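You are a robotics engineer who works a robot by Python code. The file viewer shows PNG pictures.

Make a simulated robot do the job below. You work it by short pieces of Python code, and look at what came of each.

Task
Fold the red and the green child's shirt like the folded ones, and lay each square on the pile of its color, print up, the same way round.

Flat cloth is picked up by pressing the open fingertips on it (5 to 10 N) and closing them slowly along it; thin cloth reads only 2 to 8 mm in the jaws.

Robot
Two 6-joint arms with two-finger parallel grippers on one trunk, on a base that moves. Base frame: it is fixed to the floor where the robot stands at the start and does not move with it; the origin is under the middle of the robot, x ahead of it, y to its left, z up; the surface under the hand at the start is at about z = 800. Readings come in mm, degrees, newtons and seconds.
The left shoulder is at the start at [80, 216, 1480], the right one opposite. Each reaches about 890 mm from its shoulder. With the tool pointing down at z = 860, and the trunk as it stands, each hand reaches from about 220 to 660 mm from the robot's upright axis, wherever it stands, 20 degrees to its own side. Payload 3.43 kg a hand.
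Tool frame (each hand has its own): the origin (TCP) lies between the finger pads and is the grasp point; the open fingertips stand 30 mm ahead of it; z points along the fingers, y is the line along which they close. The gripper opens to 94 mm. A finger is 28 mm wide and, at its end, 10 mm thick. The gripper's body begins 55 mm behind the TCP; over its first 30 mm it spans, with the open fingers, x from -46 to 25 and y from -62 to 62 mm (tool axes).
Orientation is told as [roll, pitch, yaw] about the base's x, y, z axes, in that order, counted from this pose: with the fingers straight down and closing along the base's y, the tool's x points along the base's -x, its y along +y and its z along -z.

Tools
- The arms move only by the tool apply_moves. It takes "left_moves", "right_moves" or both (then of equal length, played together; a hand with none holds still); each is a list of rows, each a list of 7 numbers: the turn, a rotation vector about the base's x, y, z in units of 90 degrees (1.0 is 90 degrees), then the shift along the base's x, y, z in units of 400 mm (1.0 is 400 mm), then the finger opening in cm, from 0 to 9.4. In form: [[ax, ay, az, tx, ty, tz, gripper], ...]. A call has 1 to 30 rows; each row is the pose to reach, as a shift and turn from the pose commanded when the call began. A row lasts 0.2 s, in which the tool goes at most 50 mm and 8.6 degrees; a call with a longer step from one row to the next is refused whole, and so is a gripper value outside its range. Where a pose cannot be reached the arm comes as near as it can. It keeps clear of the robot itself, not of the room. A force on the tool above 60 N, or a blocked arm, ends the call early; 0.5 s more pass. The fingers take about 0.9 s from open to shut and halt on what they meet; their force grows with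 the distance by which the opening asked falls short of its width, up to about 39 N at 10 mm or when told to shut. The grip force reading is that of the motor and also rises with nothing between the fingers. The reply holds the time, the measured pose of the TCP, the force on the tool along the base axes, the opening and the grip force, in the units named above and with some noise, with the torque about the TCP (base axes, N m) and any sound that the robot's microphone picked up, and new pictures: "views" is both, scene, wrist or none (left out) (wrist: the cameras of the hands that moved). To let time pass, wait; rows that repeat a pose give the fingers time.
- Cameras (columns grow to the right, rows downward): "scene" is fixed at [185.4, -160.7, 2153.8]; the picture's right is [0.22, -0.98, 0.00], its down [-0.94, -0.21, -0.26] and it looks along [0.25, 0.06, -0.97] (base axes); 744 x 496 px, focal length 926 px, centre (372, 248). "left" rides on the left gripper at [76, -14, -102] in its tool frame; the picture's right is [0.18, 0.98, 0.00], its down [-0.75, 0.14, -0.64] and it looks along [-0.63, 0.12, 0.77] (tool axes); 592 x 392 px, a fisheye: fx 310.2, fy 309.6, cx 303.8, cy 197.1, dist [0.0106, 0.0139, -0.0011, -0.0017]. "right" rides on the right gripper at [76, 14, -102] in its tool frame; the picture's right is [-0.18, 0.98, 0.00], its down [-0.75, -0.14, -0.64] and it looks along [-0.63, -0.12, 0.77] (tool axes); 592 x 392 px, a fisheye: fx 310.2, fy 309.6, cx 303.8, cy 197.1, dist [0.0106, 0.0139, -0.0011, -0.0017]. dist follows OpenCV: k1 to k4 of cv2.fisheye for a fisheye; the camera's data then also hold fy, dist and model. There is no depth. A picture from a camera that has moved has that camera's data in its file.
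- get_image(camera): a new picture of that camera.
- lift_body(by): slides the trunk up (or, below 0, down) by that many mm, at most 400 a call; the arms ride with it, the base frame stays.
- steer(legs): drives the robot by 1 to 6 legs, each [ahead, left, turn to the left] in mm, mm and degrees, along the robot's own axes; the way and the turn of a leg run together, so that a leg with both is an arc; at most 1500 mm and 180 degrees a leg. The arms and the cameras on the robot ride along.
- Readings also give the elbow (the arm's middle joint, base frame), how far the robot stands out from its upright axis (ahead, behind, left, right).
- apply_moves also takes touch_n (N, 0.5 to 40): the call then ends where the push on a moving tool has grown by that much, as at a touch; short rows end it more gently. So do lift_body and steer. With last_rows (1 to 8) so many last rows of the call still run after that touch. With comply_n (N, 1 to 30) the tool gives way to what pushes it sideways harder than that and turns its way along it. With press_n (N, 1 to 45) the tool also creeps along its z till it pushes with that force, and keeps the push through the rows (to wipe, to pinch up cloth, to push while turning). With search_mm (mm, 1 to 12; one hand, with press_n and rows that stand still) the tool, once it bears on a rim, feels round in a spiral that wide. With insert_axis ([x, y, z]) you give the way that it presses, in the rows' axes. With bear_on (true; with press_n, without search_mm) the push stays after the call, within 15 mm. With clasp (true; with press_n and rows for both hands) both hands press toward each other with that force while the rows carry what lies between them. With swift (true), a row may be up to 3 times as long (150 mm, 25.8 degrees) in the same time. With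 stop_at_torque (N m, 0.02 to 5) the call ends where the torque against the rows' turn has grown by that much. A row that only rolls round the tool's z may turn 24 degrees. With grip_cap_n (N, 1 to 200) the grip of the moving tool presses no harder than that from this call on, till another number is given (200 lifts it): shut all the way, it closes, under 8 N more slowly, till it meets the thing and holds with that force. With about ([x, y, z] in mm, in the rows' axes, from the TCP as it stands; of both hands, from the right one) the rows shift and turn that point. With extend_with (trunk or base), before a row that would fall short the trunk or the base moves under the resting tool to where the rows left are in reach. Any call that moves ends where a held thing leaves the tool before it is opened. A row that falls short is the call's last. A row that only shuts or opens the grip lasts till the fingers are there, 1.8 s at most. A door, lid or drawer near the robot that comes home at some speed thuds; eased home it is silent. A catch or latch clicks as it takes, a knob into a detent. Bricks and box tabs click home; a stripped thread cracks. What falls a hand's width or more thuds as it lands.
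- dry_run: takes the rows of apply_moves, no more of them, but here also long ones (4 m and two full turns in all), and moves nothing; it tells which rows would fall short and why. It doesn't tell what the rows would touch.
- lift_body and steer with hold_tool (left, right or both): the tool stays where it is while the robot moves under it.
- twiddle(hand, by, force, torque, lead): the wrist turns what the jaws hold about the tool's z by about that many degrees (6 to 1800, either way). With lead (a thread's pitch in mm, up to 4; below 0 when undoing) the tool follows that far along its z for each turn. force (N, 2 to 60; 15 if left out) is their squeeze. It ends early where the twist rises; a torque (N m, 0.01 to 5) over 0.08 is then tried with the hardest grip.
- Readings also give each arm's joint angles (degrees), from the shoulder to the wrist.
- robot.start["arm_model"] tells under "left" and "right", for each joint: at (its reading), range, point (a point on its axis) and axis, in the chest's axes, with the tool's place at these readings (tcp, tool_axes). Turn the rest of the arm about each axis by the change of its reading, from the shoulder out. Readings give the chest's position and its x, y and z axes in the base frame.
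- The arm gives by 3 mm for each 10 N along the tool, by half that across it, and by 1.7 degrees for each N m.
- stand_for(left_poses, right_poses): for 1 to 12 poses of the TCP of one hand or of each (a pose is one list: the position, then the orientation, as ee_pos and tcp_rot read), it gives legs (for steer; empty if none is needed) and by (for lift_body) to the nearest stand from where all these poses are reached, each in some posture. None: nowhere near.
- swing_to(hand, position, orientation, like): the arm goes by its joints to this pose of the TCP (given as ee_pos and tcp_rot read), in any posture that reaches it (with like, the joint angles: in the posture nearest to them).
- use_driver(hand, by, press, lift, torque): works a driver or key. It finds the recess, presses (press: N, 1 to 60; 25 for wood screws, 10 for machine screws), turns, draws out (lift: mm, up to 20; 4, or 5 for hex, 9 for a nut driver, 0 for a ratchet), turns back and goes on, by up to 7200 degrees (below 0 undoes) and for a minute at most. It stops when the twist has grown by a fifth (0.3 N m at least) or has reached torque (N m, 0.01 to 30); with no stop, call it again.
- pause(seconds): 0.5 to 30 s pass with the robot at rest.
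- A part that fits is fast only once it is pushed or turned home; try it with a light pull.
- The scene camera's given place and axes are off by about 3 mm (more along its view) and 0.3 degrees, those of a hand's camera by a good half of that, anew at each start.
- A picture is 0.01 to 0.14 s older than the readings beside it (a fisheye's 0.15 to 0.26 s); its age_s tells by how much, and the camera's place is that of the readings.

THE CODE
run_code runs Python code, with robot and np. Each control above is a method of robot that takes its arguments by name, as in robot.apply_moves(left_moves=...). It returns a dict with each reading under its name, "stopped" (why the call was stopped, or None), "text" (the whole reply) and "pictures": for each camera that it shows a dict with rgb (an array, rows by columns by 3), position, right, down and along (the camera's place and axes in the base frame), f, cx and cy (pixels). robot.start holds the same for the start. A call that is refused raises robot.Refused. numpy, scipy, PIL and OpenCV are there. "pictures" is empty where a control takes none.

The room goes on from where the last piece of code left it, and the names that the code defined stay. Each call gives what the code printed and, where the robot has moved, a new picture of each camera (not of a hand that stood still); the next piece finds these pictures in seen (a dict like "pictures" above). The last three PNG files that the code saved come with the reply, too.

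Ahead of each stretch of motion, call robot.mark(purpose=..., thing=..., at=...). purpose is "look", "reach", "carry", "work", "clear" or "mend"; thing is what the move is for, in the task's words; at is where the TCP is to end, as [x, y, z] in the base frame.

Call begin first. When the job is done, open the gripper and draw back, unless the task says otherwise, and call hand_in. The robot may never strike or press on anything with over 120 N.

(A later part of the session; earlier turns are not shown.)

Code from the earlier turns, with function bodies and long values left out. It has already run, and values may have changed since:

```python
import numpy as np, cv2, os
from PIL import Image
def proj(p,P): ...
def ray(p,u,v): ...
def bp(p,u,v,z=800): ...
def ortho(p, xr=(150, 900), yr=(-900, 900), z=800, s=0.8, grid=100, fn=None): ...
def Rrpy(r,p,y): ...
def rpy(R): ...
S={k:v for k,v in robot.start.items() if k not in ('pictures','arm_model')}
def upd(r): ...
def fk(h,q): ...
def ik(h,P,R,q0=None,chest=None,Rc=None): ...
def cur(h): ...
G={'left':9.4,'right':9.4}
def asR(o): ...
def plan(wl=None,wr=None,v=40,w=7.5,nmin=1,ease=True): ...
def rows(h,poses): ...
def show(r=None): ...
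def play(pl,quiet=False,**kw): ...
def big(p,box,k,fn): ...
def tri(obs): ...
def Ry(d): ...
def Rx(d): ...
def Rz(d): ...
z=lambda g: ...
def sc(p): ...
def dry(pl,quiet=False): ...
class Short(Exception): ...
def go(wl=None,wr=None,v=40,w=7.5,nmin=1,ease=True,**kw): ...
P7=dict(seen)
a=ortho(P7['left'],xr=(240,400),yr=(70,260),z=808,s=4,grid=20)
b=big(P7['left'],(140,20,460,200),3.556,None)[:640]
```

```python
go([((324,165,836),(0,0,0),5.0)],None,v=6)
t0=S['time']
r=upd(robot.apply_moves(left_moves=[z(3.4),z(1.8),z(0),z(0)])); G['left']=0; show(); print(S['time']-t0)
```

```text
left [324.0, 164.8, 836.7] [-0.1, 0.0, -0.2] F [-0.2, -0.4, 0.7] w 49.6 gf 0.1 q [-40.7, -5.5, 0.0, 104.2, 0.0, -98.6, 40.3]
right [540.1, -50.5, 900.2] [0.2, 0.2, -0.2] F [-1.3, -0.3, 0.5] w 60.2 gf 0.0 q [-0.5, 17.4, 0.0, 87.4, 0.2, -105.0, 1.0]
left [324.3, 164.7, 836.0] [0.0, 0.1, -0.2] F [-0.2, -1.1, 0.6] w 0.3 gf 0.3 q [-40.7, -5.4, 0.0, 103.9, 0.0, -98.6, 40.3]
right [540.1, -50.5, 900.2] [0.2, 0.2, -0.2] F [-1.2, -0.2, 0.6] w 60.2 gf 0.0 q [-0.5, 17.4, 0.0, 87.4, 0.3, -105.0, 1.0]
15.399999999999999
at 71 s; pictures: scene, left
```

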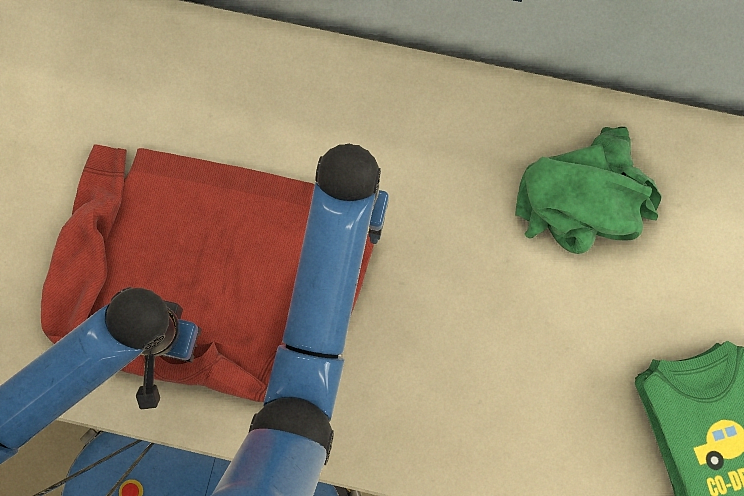

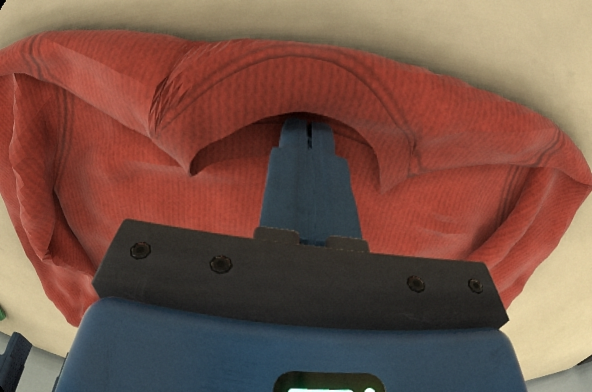

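```python
print(r['text'][-700:])
t0=S['time']
r=upd(robot.apply_moves(left_moves=[z(4.4)])); G['left']=4.4; print(S['time']-t0)
r=upd(robot.apply_moves(left_moves=[[0,0,0,0,0,-1.5/400,4.4]]*5,press_n=3)); show(); print(S['time']-t0)
```

```text
40.7, -5.4, 0.0, 103.9, 0.0, -98.6, 40.3]
left_elbow: [81.0, 372.0, 1031.0]
right_ee_pos: [540.1, -50.5, 900.2]
right_tcp_rot: [0.2, 0.2, -0.2]
right_ft_force: [-1.2, -0.2, 0.6]
right_mean force: [-1.23, -0.29, 0.45]
right_torque: [-0.08, -0.16, -0.18]
right_grip_width: 60.2
right_grip_force: 0.0
right_joint angles: [-0.5, 17.4, 0.0, 87.4, 0.3, -105.0, 1.0]
right_elbow: [224.0, -55.0, 1060.0]
left joints allow a turn about the tool's z of: [210.0, -130.0]
trunk travel left (down, up): [-726.0, 114.0]
robot x, y, heading: [3.2, 163.3, 0.2]
stands out: [590.0, 330.0, 320.0, 320.0]
chest position: [0.1, 158.2, 1394.6]
chest axes: [[1.0, 0.0036, -0.0002], [-0.0036, 1.0, 0.0], [0.0002, 0.0, 1.0]]
1.2000000000000028
left [324.0, 164.9, 834.0] [0.0, 0.0, -0.2] F [0.1, -0.2, 2.9] w 44.2 gf 0.1 q [-40.7, -5.4, 0.0, 103.6, 0.0, -98.3, 40.4]
right [540.1, -50.5, 900.2] [0.2, 0.2, -0.2] F [-1.2, -0.3, 0.5] w 60.2 gf 0.0 q [-0.5, 17.4, 0.0, 87.4, 0.3, -105.0, 1.0]
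2.4000000000000057
at 73 s; pictures: scene, left
```

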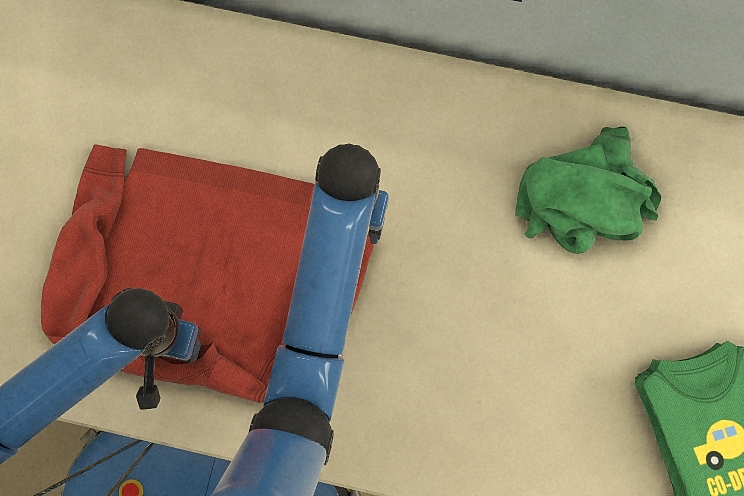

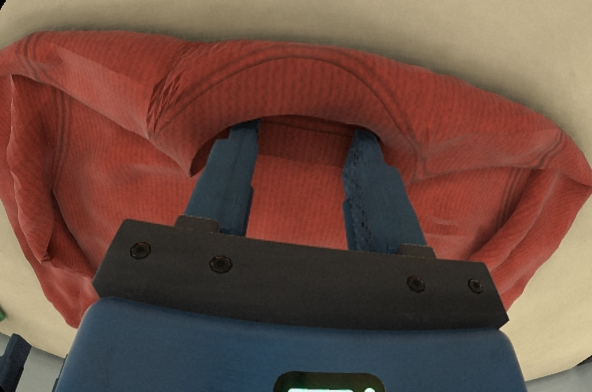

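```python
t0=S['time']
r=upd(robot.apply_moves(left_moves=[z(0)],press_n=3)); G['left']=0; show(); print(S['time']-t0); print(r['text'][:500])
big(robot.get_image(camera='left')['pictures']['left'],(140,20,460,220),4,'v.png');
```

```text
left [324.5, 164.7, 834.7] [-0.1, 0.0, -0.2] F [0.0, -1.1, 2.4] w 4.2 gf 39.6 q [-40.7, -5.4, 0.0, 103.7, 0.0, -98.3, 40.3]
right [540.0, -50.5, 900.2] [0.2, 0.2, -0.2] F [-1.2, -0.3, 0.4] w 60.2 gf 0.0 q [-0.5, 17.4, 0.0, 87.4, 0.2, -105.0, 1.0]
2.0999999999999943
time: 75.0
left_ee_pos: [324.5, 164.7, 834.7]
left_tcp_rot: [-0.1, 0.0, -0.2]
left_ft_force: [0.0, -1.1, 2.4]
left_torque: [0.1, 0.12, 0.04]
left_grip_width: 4.2
left_grip_force: 39.6
left_joint angles: [-40.7, -5.4, 0.0, 103.7, 0.0, -98.3, 40.3]
left_elbow: [81.0, 372.0, 1030.0]
right_ee_pos: [540.0, -50.5, 900.2]
right_tcp_rot: [0.2, 0.2, -0.2]
right_ft_force: [-1.2, -0.3, 0.4]
right_torque: [-0.11, -0.14, -0.13]
right_grip_width: 60.2
right_grip_force: 0.0
right_joint angles: [-0.5, 17.4, 0.0
at 75 s; pictures: scene, left, v.png
```

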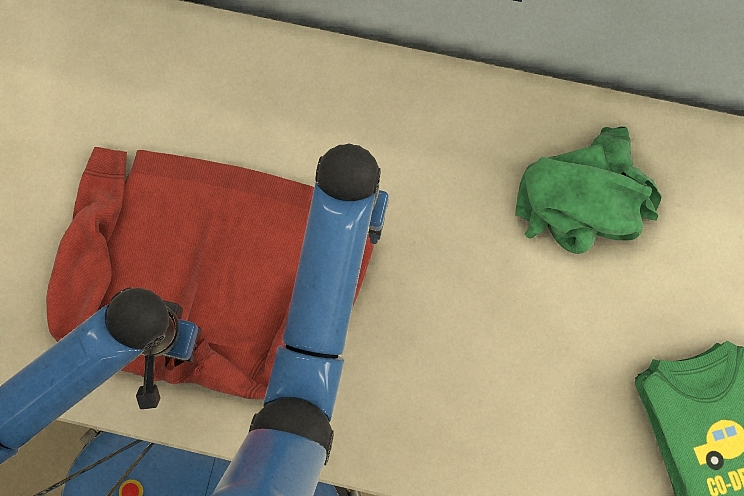

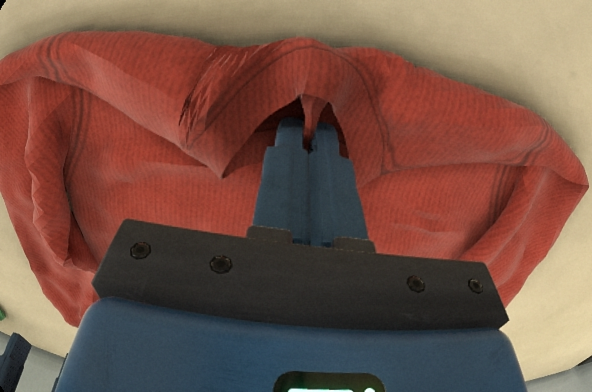

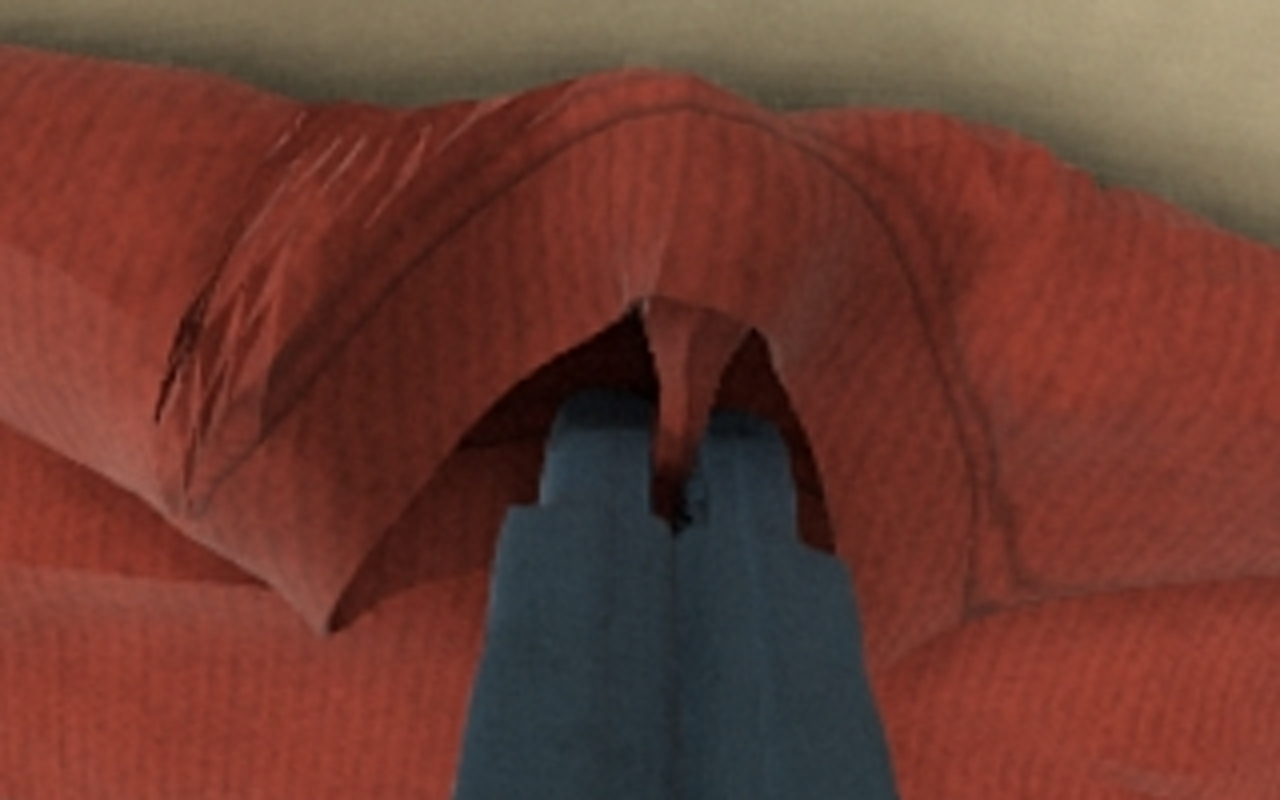

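```python
r=upd(robot.apply_moves(left_moves=[z(4.8)],press_n=3)); G['left']=4.8; show()
go([((328,165,850),(0,0,0),4.8),((325,200,885),(0,0,-35),4.8),((312,238,885),(0,0,-90),4.8)],
   [((500,-35,905),(0,0,10),5.5),((410,20,900),(0,0,45),5),((312,88,885),(0,0,90),4.8)],v=35)
```

```text
left [323.9, 165.1, 834.4] [-0.1, 0.0, -0.2] F [-0.3, -1.2, 2.0] w 47.4 gf 0.0 q [-40.7, -5.5, 0.0, 103.8, 0.1, -98.2, 40.3]
right [540.1, -50.5, 900.3] [0.2, 0.2, -0.2] F [-1.2, -0.4, 0.4] w 60.2 gf 0.0 q [-0.5, 17.4, 0.0, 87.5, 0.3, -105.0, 1.0]
left [312.2, 238.0, 884.3] [0.1, -0.1, -89.8] F [-0.7, -1.6, 0.6] w 47.7 gf 0.1 q [-30.5, -13.0, 0.0, 119.8, 0.0, -106.6, -59.5]
right [311.9, 88.1, 885.1] [-0.4, -0.2, 89.7] F [-1.0, -2.4, 1.2] w 47.4 gf 0.1 q [-32.0, -12.6, 0.0, 119.6, -0.1, -106.6, -57.6]
at 80 s; pictures: scene, right, left
```

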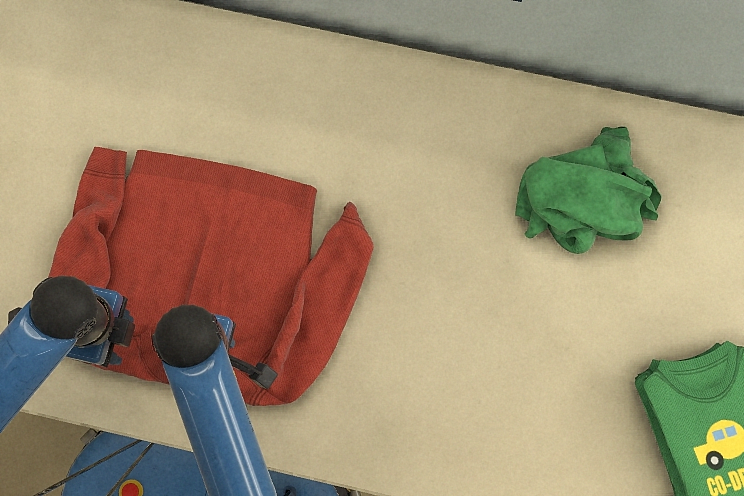

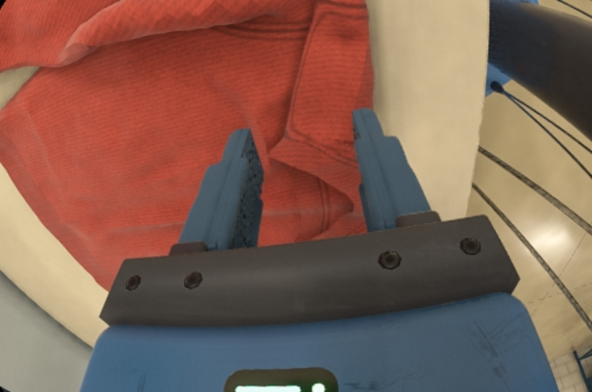

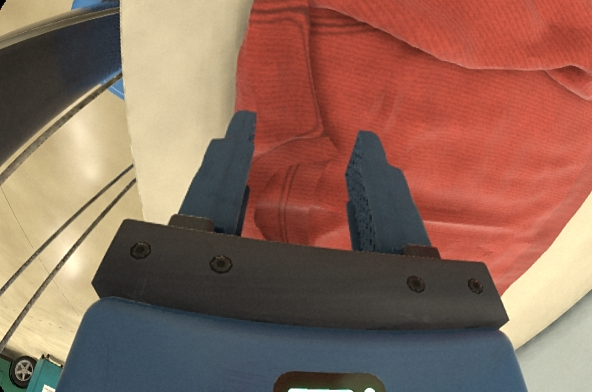

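```python
def snap(*cs): return {c:robot.get_image(camera=c)['pictures'][c] for c in (cs or ('scene','left','right'))}
P8=snap()
a=ortho(P8['left'],xr=(240,400),yr=(130,330),z=810,s=4,grid=20)
b=ortho(P8['right'],xr=(240,400),yr=(0,200),z=810,s=4,grid=20)
Image.fromarray(np.hstack([a,b])).save('v.png')
Image.fromarray(np.hstack([big(P8['left'],(200,0,420,260),3.5,None),big(P8['right'],(200,0,420,260),3.5,None)])).save('v2.png')
```

```text
at 80 s; pictures: v.png, v2.png
```

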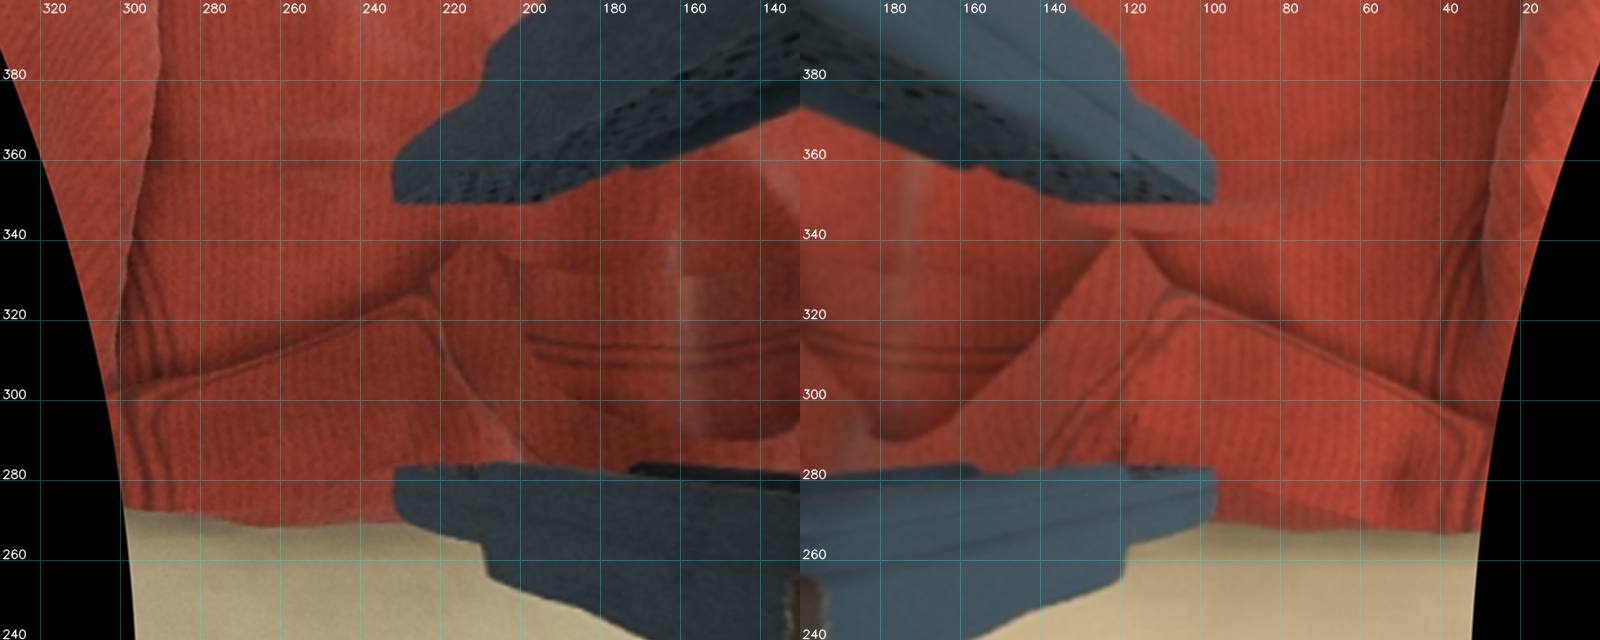

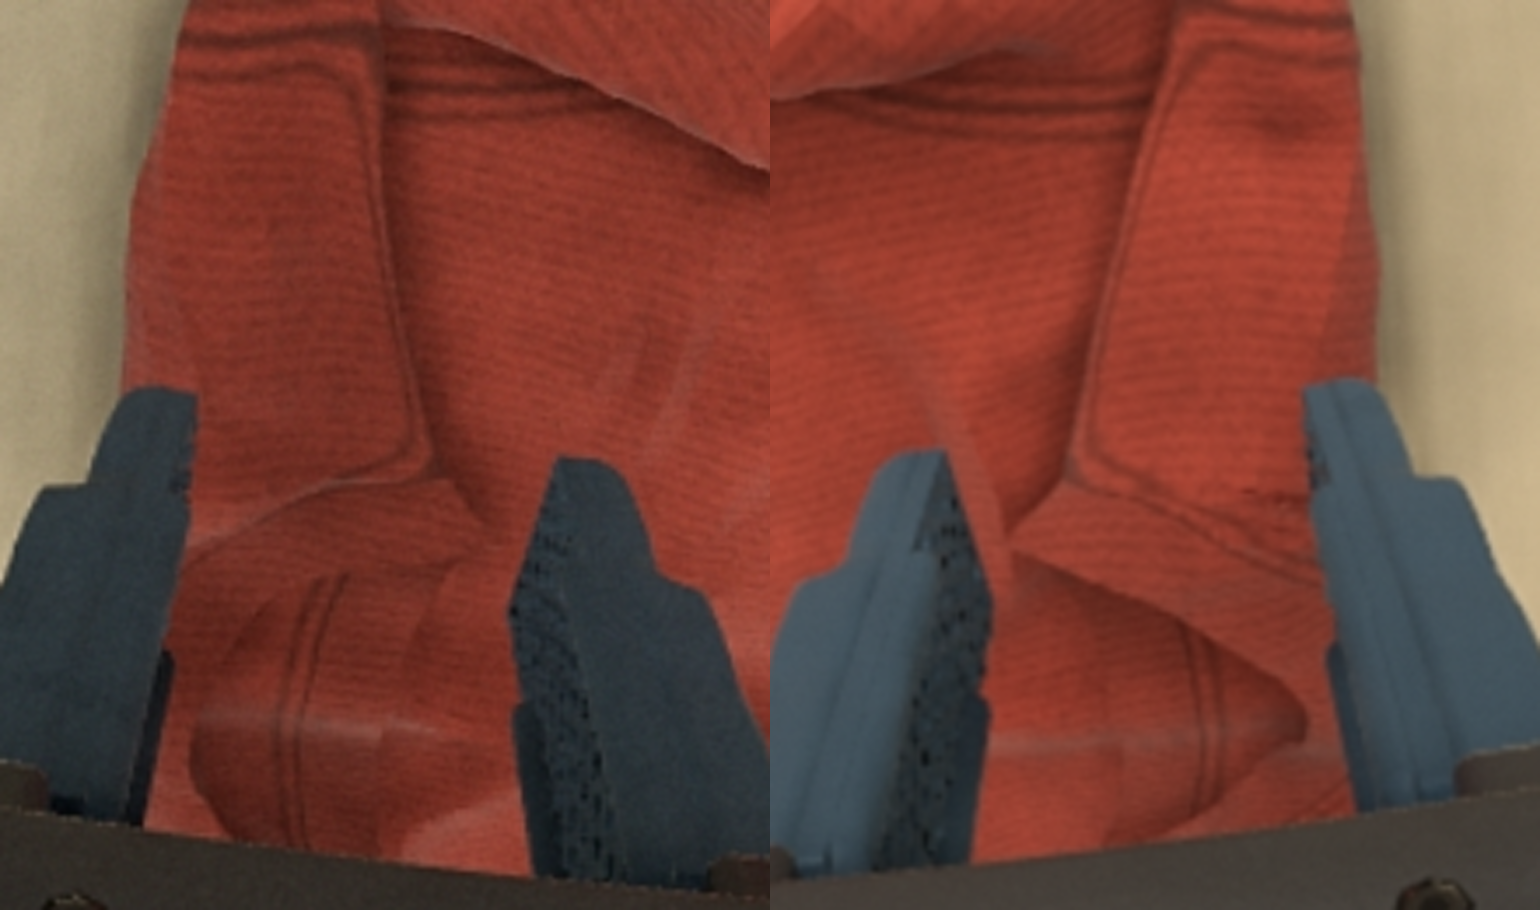

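```python
RLi=Rrpy(0,0,-90); RRi=Rrpy(0,0,90)
go([((311,236,850),Ry(3)@RLi,4.0),((311,236,835.6),Ry(3)@RLi,4.0)],[((310,92,850),Ry(3)@RRi,4.0),((310,92,835.6),Ry(3)@RRi,4.0)],v=[20,8])
t0=S['time']
r=upd(robot.apply_moves(left_moves=[z(0)],right_moves=[z(0)])); G['left']=G['right']=0; show(); print(S['time']-t0)
P8=snap()
Image.fromarray(np.hstack([big(P8['left'],(200,0,420,260),3.5,None),big(P8['right'],(200,0,420,260),3.5,None)])).save('v2.png')
```

```text
left [310.9, 235.9, 836.3] [-3.2, -0.2, -89.8] F [0.0, -2.0, 1.5] w 39.7 gf 0.0 q [-29.7, -12.2, 0.0, 110.3, 1.8, -100.8, -60.1]
right [310.3, 92.1, 835.6] [3.4, 0.2, 90.3] F [-2.7, 0.2, 4.2] w 40.3 gf 0.1 q [-31.6, -11.4, 0.0, 109.5, 1.7, -101.1, -58.2]
left [310.3, 235.8, 836.5] [-3.0, 0.0, -90.2] F [0.0, -1.5, 2.3] w 3.2 gf 39.0 q [-29.9, -12.3, 0.0, 110.5, 1.5, -100.7, -60.2]
right [309.5, 92.2, 836.1] [3.2, -0.1, 90.4] F [-2.3, 0.0, 5.5] w 3.8 gf 13.3 q [-31.5, -11.6, 0.0, 109.8, 1.8, -100.9, -58.3]
5.5
at 87 s; pictures: scene, right, left, v2.png
```

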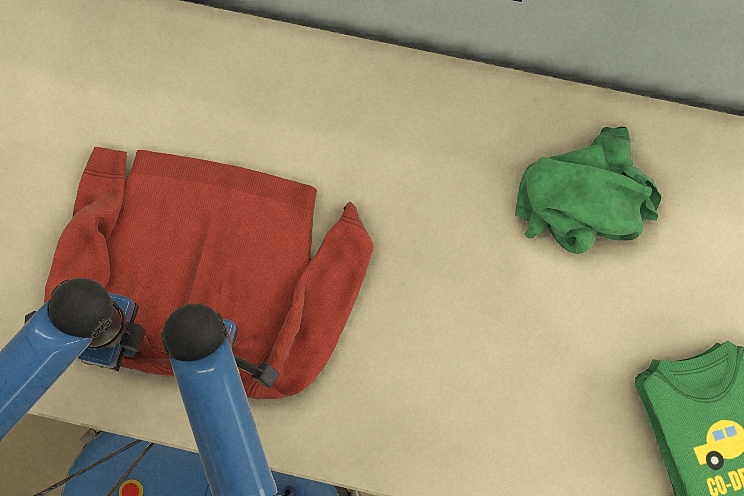

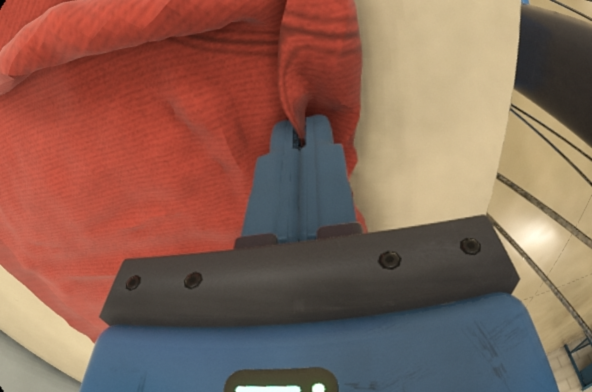

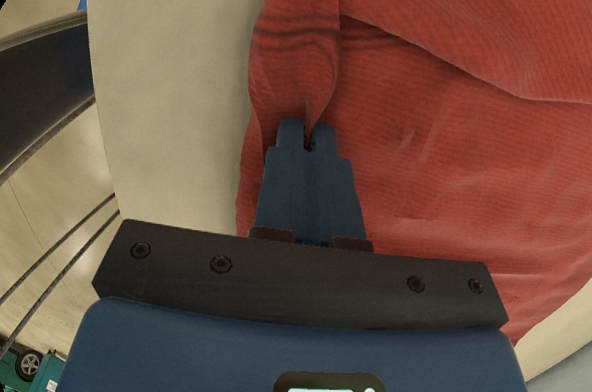

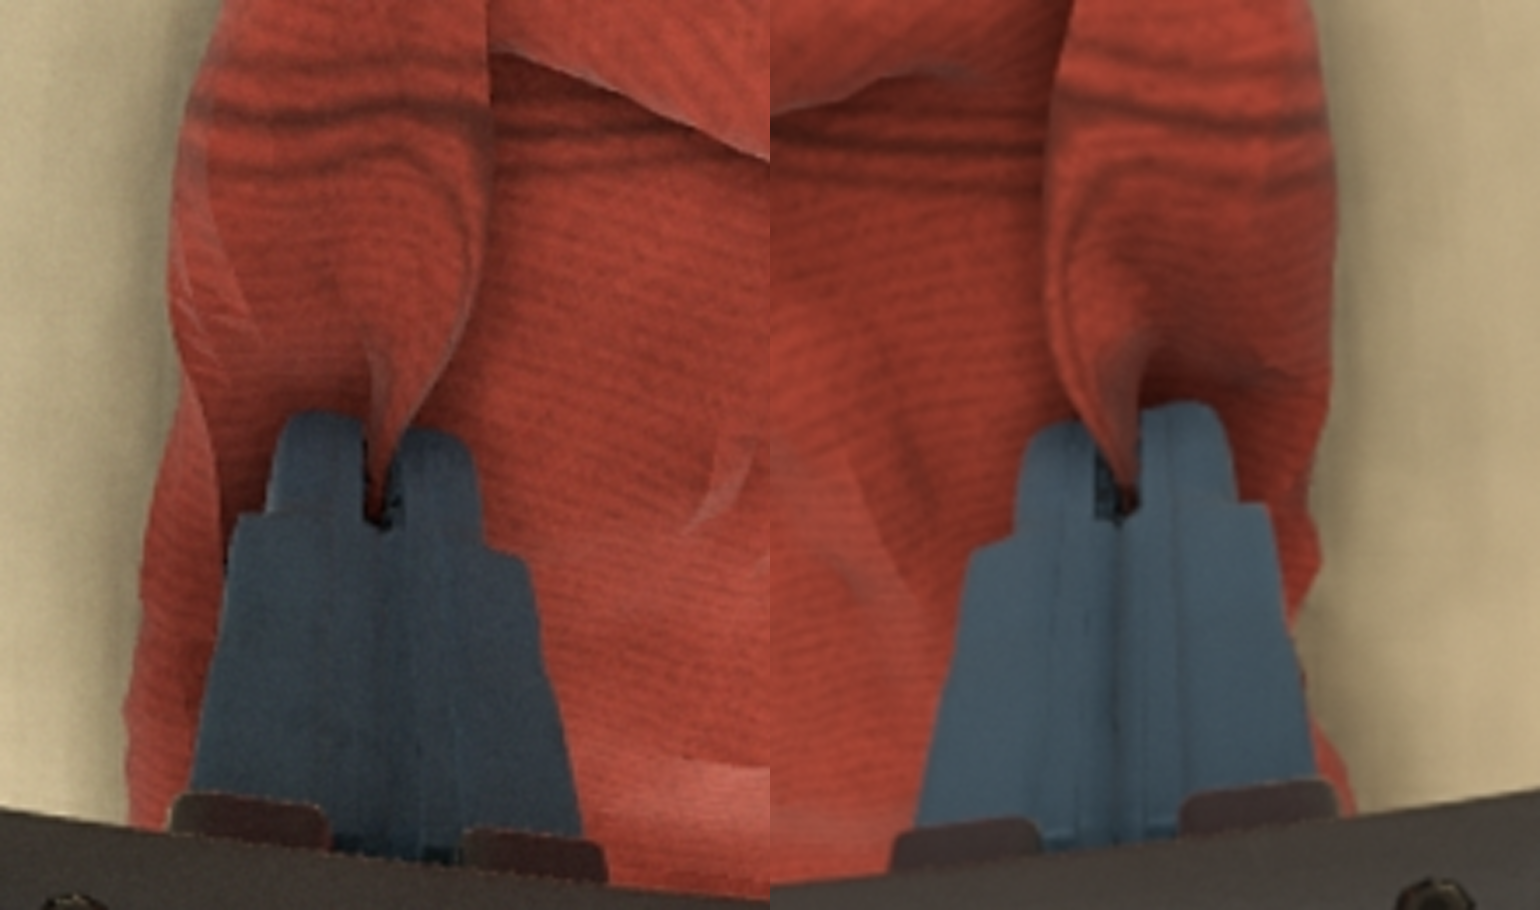

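```python
def tcp(tip,R): return np.array(tip,float)-30*np.asarray(R)[:,2]
def T(tip,R,g=None): R=asR(R); return (tcp(tip,R),R,g)
wp=[(300,826,0,0),(270,840,-6,1),(242,825,-14,3),(226,809,-20,4)]
go([T((x,236+d,zz),Ry(pt)@RLi,0) for x,zz,pt,d in wp],[T((x,92-d,zz),Ry(pt)@RRi,0) for x,zz,pt,d in wp],v=16)
```

```text
9 rows; right hand would fall short: row 9 (row 9: the arm would meet the robot's body; short by 7.0 mm and 2.0 degrees; no clear posture reaches the last pose from here; it does with the base 0.0 mm ahead and 100.0 to the left; it does with the tool turned by [-10.0, 11.0, -4.0] degrees about the base axes; with extend_with the robot looks for a place from which the rows are in reach)
Traceback (most recent call last):
  File "code30", line 5, in <module>
    go([T((x,236+d,zz),Ry(pt)@RLi,0) for x,zz,pt,d in wp],[T((x,92-d,zz),Ry(pt)@RRi,0) for x,zz,pt,d in wp],v=16)
    ~~^^^^^^^^^^^^^^^^^^^^^^^^^^^^^^^^^^^^^^^^^^^^^^^^^^^^^^^^^^^^^^^^^^^^^^^^^^^^^^^^^^^^^^^^^^^^^^^^^^^^^^^^^^^
  File "code21", line 12, in go
    if not dry(pl,True): raise Short()
                         ^^^^^^^^^^^^^
Short
at 87 s; pictures: scene
```

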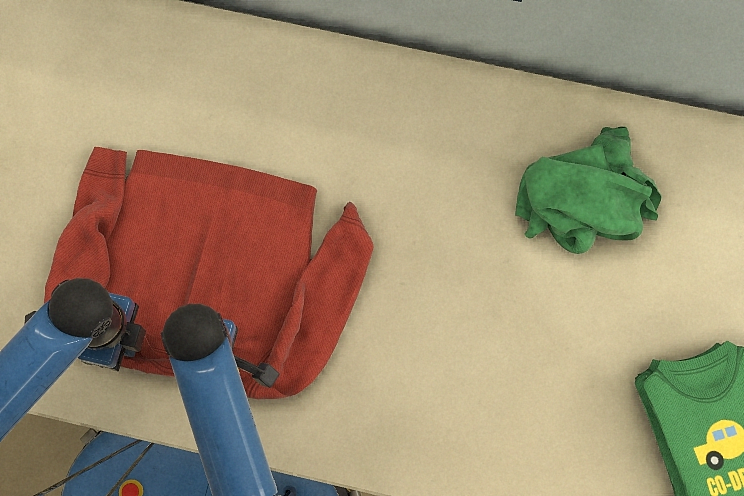

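```python
wp=[(300,826,0,0),(270,840,-3,1),(242,825,-7,3),(226,808,-10,4)]
go([T((x,236+d,zz),Rx(-2*d)@Ry(pt)@RLi,0) for x,zz,pt,d in wp],[T((x,92-d,zz),Rx(2*d)@Ry(pt)@RRi,0) for x,zz,pt,d in wp],v=16)
```

```text
left [221.6, 244.2, 837.7] [10.1, -8.3, -90.0] F [0.6, -2.5, 3.6] w 3.2 gf 38.9 q [-43.6, -33.8, 0.0, 124.1, -0.9, -77.2, -45.8]
right [222.1, 83.7, 837.1] [-9.9, -8.0, 90.1] F [0.7, 1.3, 4.2] w 3.8 gf 13.6 q [-46.4, -32.5, 0.0, 123.4, -1.7, -78.3, -42.6]
at 89 s; pictures: scene, right, left
```

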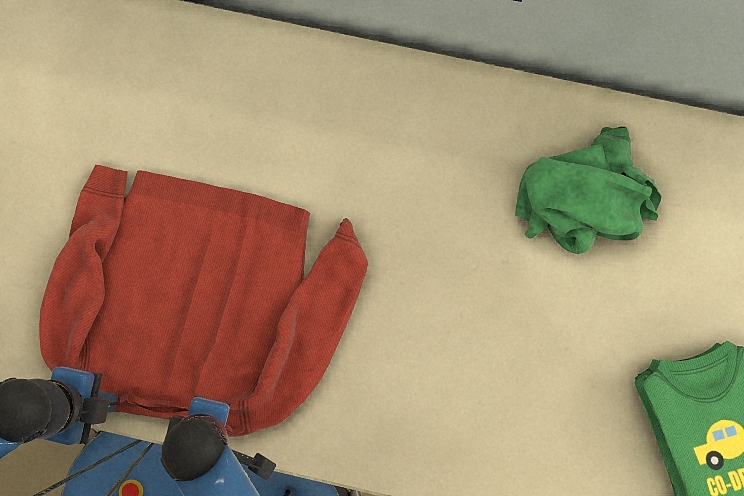

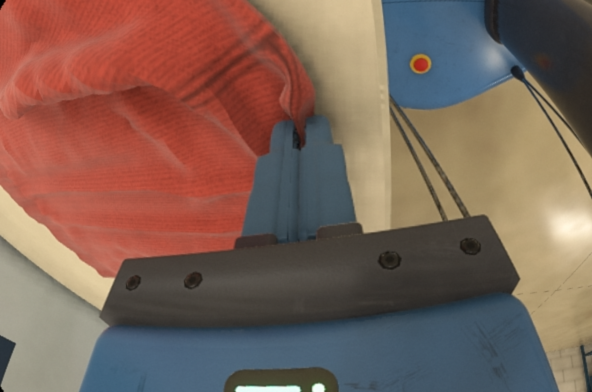

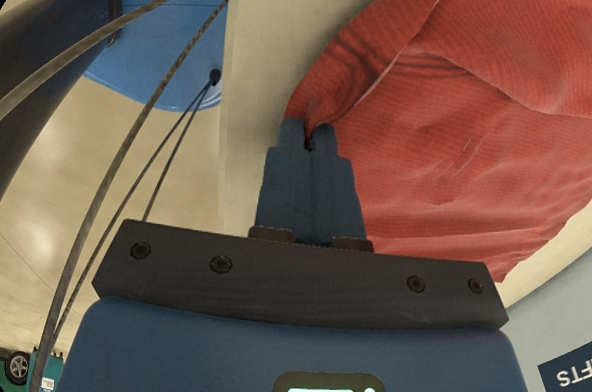

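```python
robot.mark(purpose='clear',thing='the red shirt',at=[215,290,890])
wl=[T((224,240,809),Rx(-8)@Ry(-8)@RLi,2.4),T((196,246,808),Rx(-10)@Ry(0)@RLi,2.4),T((192,262,835),Rx(-8)@Ry(0)@RLi,2.4),((235,330,895),(0,0,-70),3.5)]
wr=[T((224,88,809),Rx(8)@Ry(-8)@RRi,2.4),T((196,82,808),Rx(10)@Ry(0)@RRi,2.4),T((192,66,835),Rx(8)@Ry(0)@RRi,2.4),((235,-5,895),(0,0,70),3.5)]
pl=plan(wl,wr,v=[1,12,20,30]); 
if dry(pl): play(pl)
```

```text
11 rows; every row is in reach
left [235.6, 329.8, 893.6] [0.0, 0.2, -69.9] F [0.2, -2.2, 1.0] w 33.3 gf 0.1 q [-16.2, -31.0, 0.0, 133.7, -0.1, -102.8, -53.9]
right [234.2, -5.3, 894.6] [0.0, 0.2, 69.9] F [-2.5, -0.2, 0.6] w 33.3 gf 0.0 q [-18.6, -31.1, 0.0, 133.9, -0.1, -103.0, -51.2]
at 92 s; pictures: scene, right, left
```

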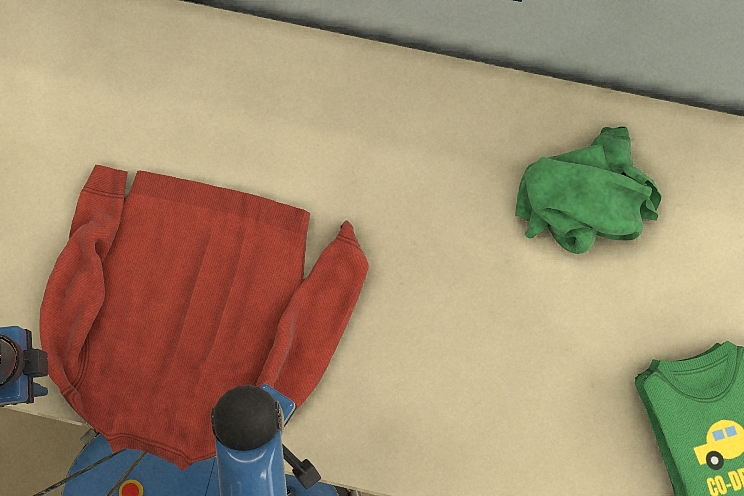

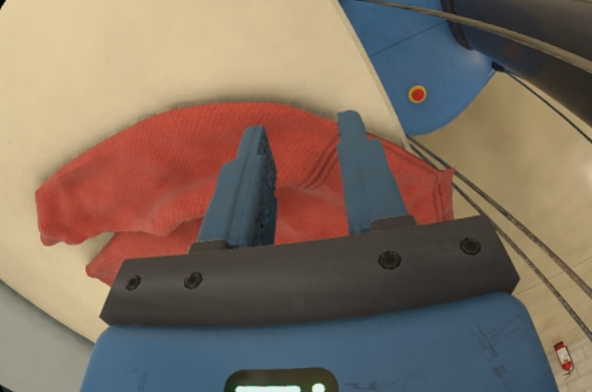

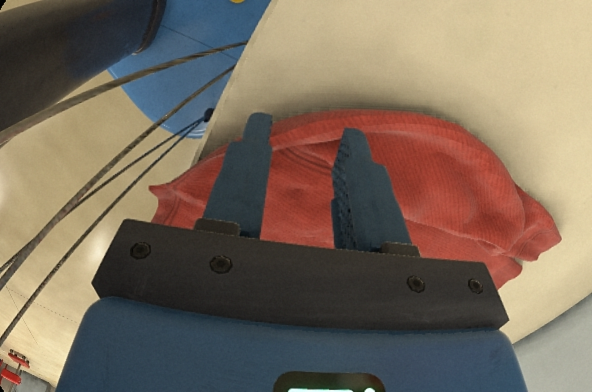

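```python
def avg_scene(n=4):
    ps=[robot.get_image(camera='scene')['pictures']['scene'] for _ in range(n)]
    p=sc(ps[-1]); p['rgb']=np.mean([q['rgb'].astype(np.float32) for q in ps],0).round().astype(np.uint8); return p
def gam(im,g=0.75): return (255*(im/255.)**g).astype(np.uint8)
P9=snap('left','right'); P9['scene']=avg_scene()
im=ortho(P9['scene'],xr=(130,650),yr=(-120,450),z=806,s=2.2,grid=50); Image.fromarray(gam(im)).save('v.png')
```

```text
at 92 s; pictures: v.png
```

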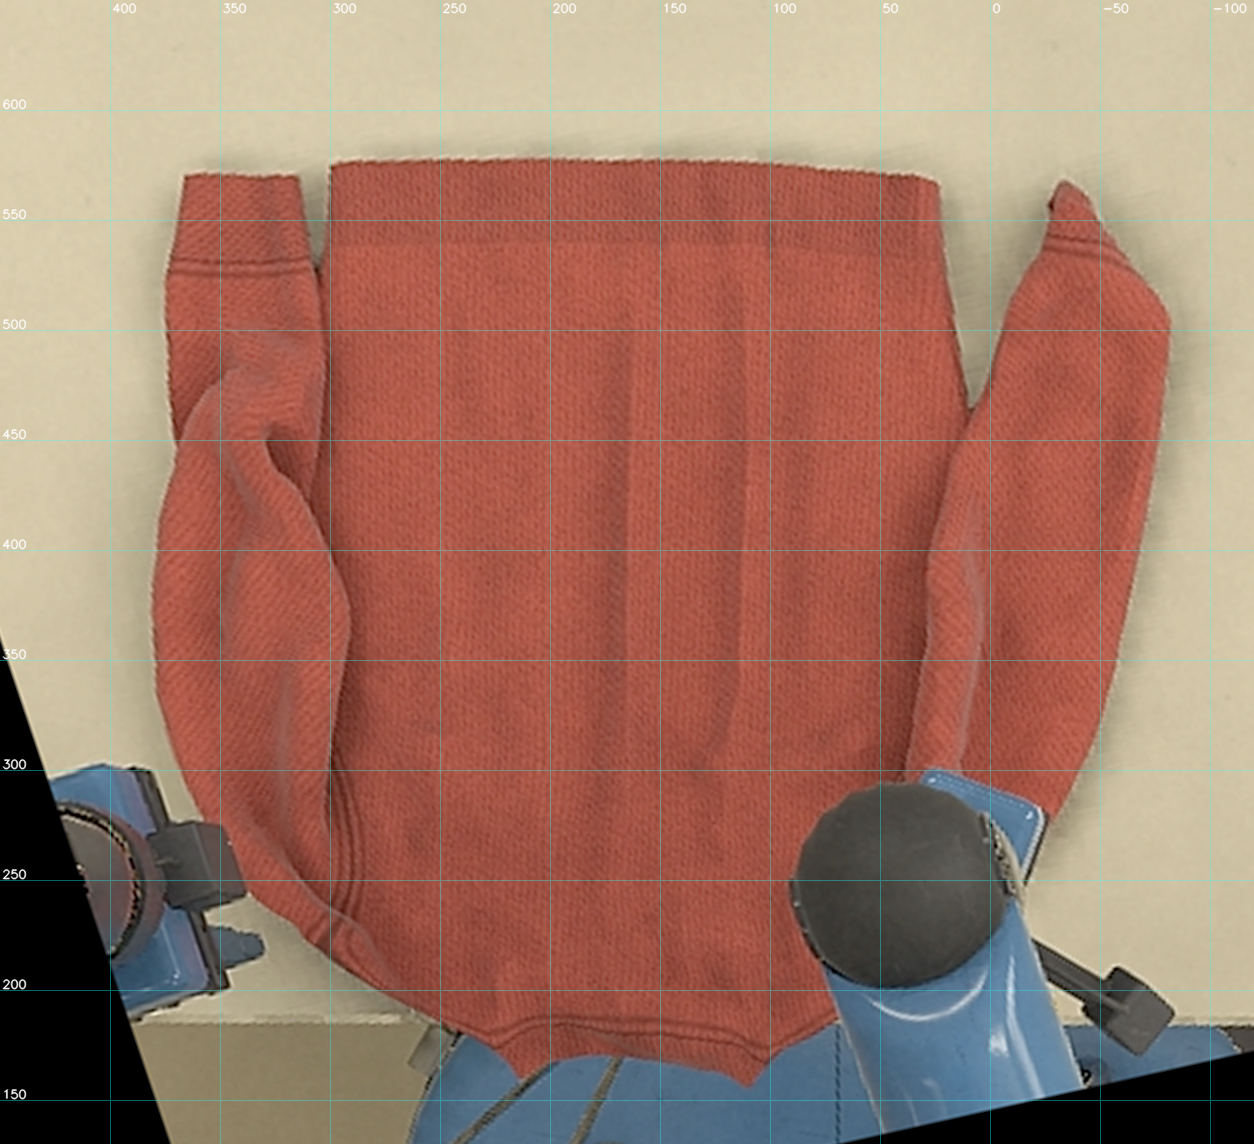

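```python
def pinch(hands=('left','right'),n=6,hold=4,steps=(0.5,0)):
    t0=S['time']
    kw={h+'_moves':[z(G[h])]*hold+[z(round(G[h]*s,2)) for s in steps] for h in hands}
    r=upd(robot.apply_moves(**kw,press_n=n))
    for h in hands: G[h]=0
    show(); print('dt',round(S['time']-t0,1)); return r
robot.mark(purpose='reach',thing='the red shirt (cuffs)',at=[538,341,834])
go([((420,345,900),(0,0,-82),3.8),((538,341,865),RLi,3.8),((538,341,835),RLi,3.8)],
   [((410,-30,900),(0,0,82),3.8),((522,-42,865),RRi,3.8),((522,-42,836),RRi,3.8)],v=[42,35,18])
pinch(steps=(0,))
```

```text
left [537.8, 340.7, 835.0] [-0.4, 0.1, -89.9] F [-0.1, -1.2, 0.9] w 36.2 gf 0.1 q [-4.4, 17.1, 0.0, 76.1, -0.1, -93.6, -85.7]
right [521.8, -41.6, 835.9] [-0.3, 0.1, 89.9] F [-0.9, 0.3, 3.3] w 37.4 gf 0.1 q [-1.8, 13.6, 0.0, 81.3, -0.1, -94.6, -87.8]
left [538.4, 340.5, 832.8] [-0.1, 0.0, -89.9] F [-1.7, -1.8, 5.6] w 2.2 gf 35.3 q [-4.4, 17.2, 0.0, 75.5, 0.0, -92.8, -85.7]
right [522.2, -41.7, 834.6] [0.0, -0.1, 89.8] F [-1.3, -0.3, 5.7] w 7.7 gf 9.7 q [-1.8, 13.9, 0.0, 80.5, 0.1, -94.4, -87.9]
dt 6.0
at 101 s; pictures: scene, right, left
```

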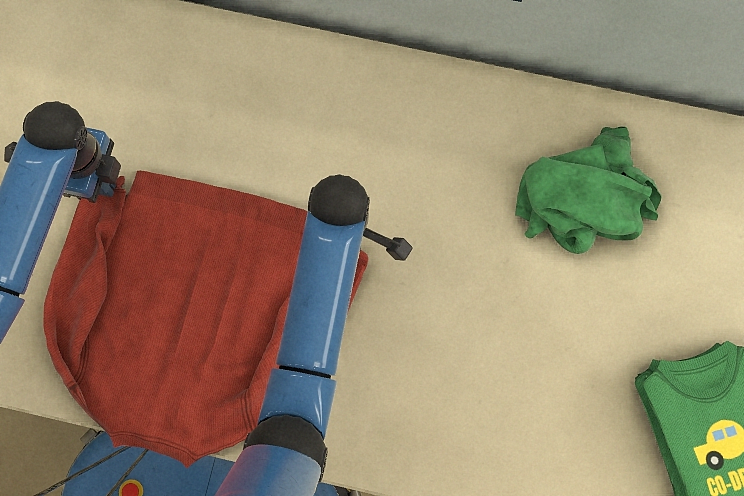

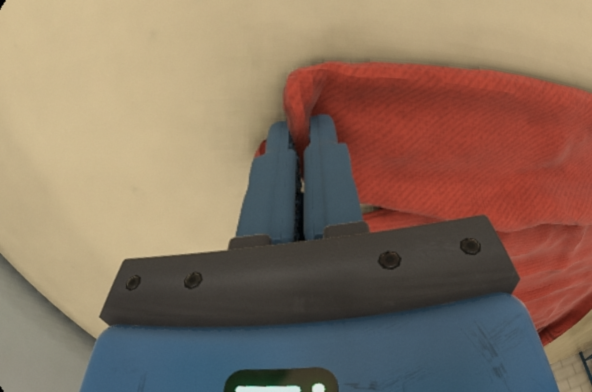

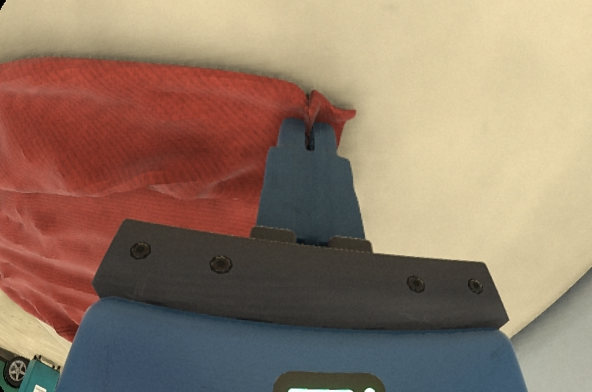

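```python
robot.mark(purpose='work',thing='the red shirt (fold the sleeves in)',at=[520,208,840])
wl=[T((528,335,845),RLi,0),T((508,280,890),Rx(-6)@RLi,0),T((510,220,858),Rx(-13)@RLi,0),T((521,206,813),Rx(-14)@RLi,0)]
wr=[T((513,-34,845),RRi,0),T((495,35,890),Rx(6)@RRi,0),T((497,104,858),Rx(13)@RRi,0),T((508,118,815),Rx(14)@RRi,0)]
go(wl,wr,v=[20,28,28,18])
```

```text
left [519.9, 213.6, 839.3] [0.1, -13.8, -90.1] F [-1.3, -1.8, 1.9] w 2.2 gf 35.6 q [-14.4, 16.0, 0.0, 77.4, 13.4, -89.9, -75.5]
right [507.5, 110.9, 842.0] [-0.2, -13.8, 90.1] F [-1.1, -1.3, 3.1] w 7.4 gf 8.1 q [-15.4, 13.9, 0.0, 80.8, 13.2, -90.7, -73.8]
at 104 s; pictures: scene, right, left
```

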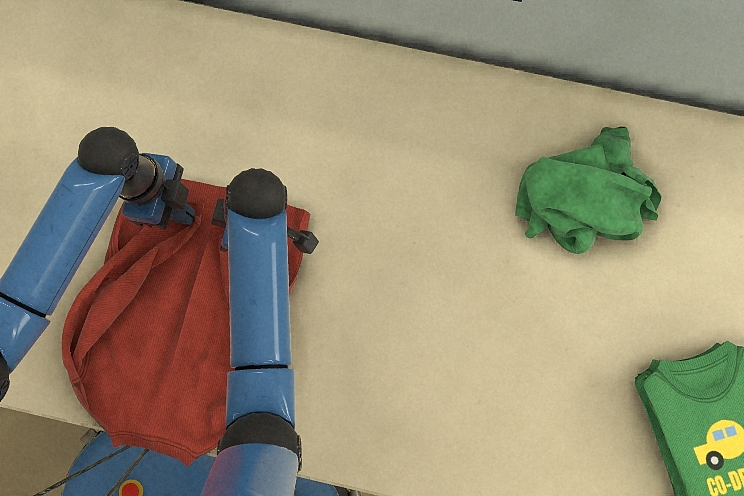

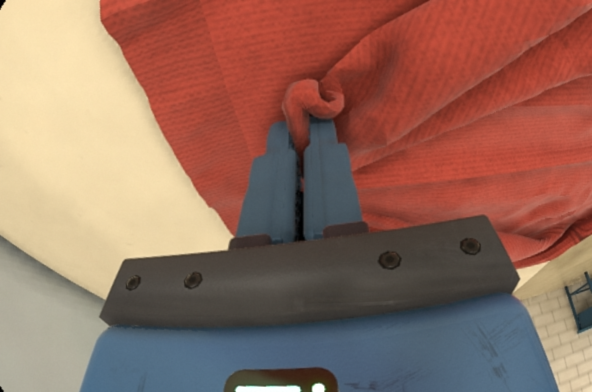

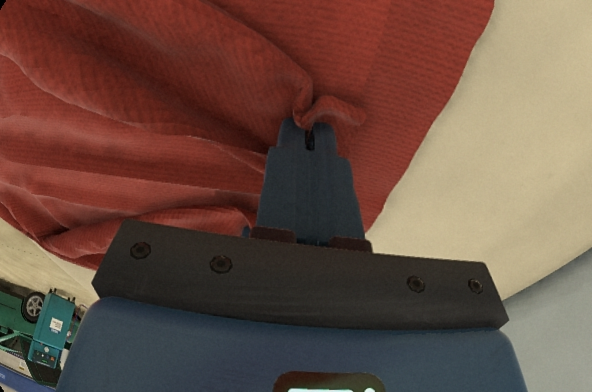

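```python
robot.mark(purpose='reach',thing='the red shirt (right side)',at=[555,40,834])
pL,RLc=cur('left'); pR,RRc=cur('right')
wl=[(pL+[0,0,2],RLc,3.2),(pL+[0,8,40],RLc,3.6),((535,200,915),Ry(-8)@Rrpy(0,0,-45),4),((540,170,915),Ry(-12)@Rrpy(0,0,-15),4)]
wr=[(pR+[0,0,2],RRc,3.6),(pR+[0,-8,40],RRc,4),((390,10,910),(0,0,55),4.5),((255,-60,900),(0,0,20),5)]
go(wl,wr,v=[0.7,25,40,40])
P9=snap('left','right'); P9['scene']=avg_scene()
im=ortho(P9['scene'],xr=(130,650),yr=(-120,450),z=808,s=2.2,grid=50); Image.fromarray(gam(im)).save('v.png')
```

```text
left [539.3, 170.1, 914.8] [3.1, -11.9, -15.5] F [-1.1, -0.7, 0.9] w 38.4 gf 0.0 q [-26.2, 18.2, 0.0, 88.0, -5.2, -95.1, 9.9]
right [255.3, -59.9, 899.6] [0.0, -0.1, 20.2] F [0.1, 0.4, 1.3] w 48.3 gf 0.1 q [1.2, -28.8, 0.0, 133.6, 0.0, -104.8, -21.1]
at 120 s; pictures: scene, right, left, v.png
```

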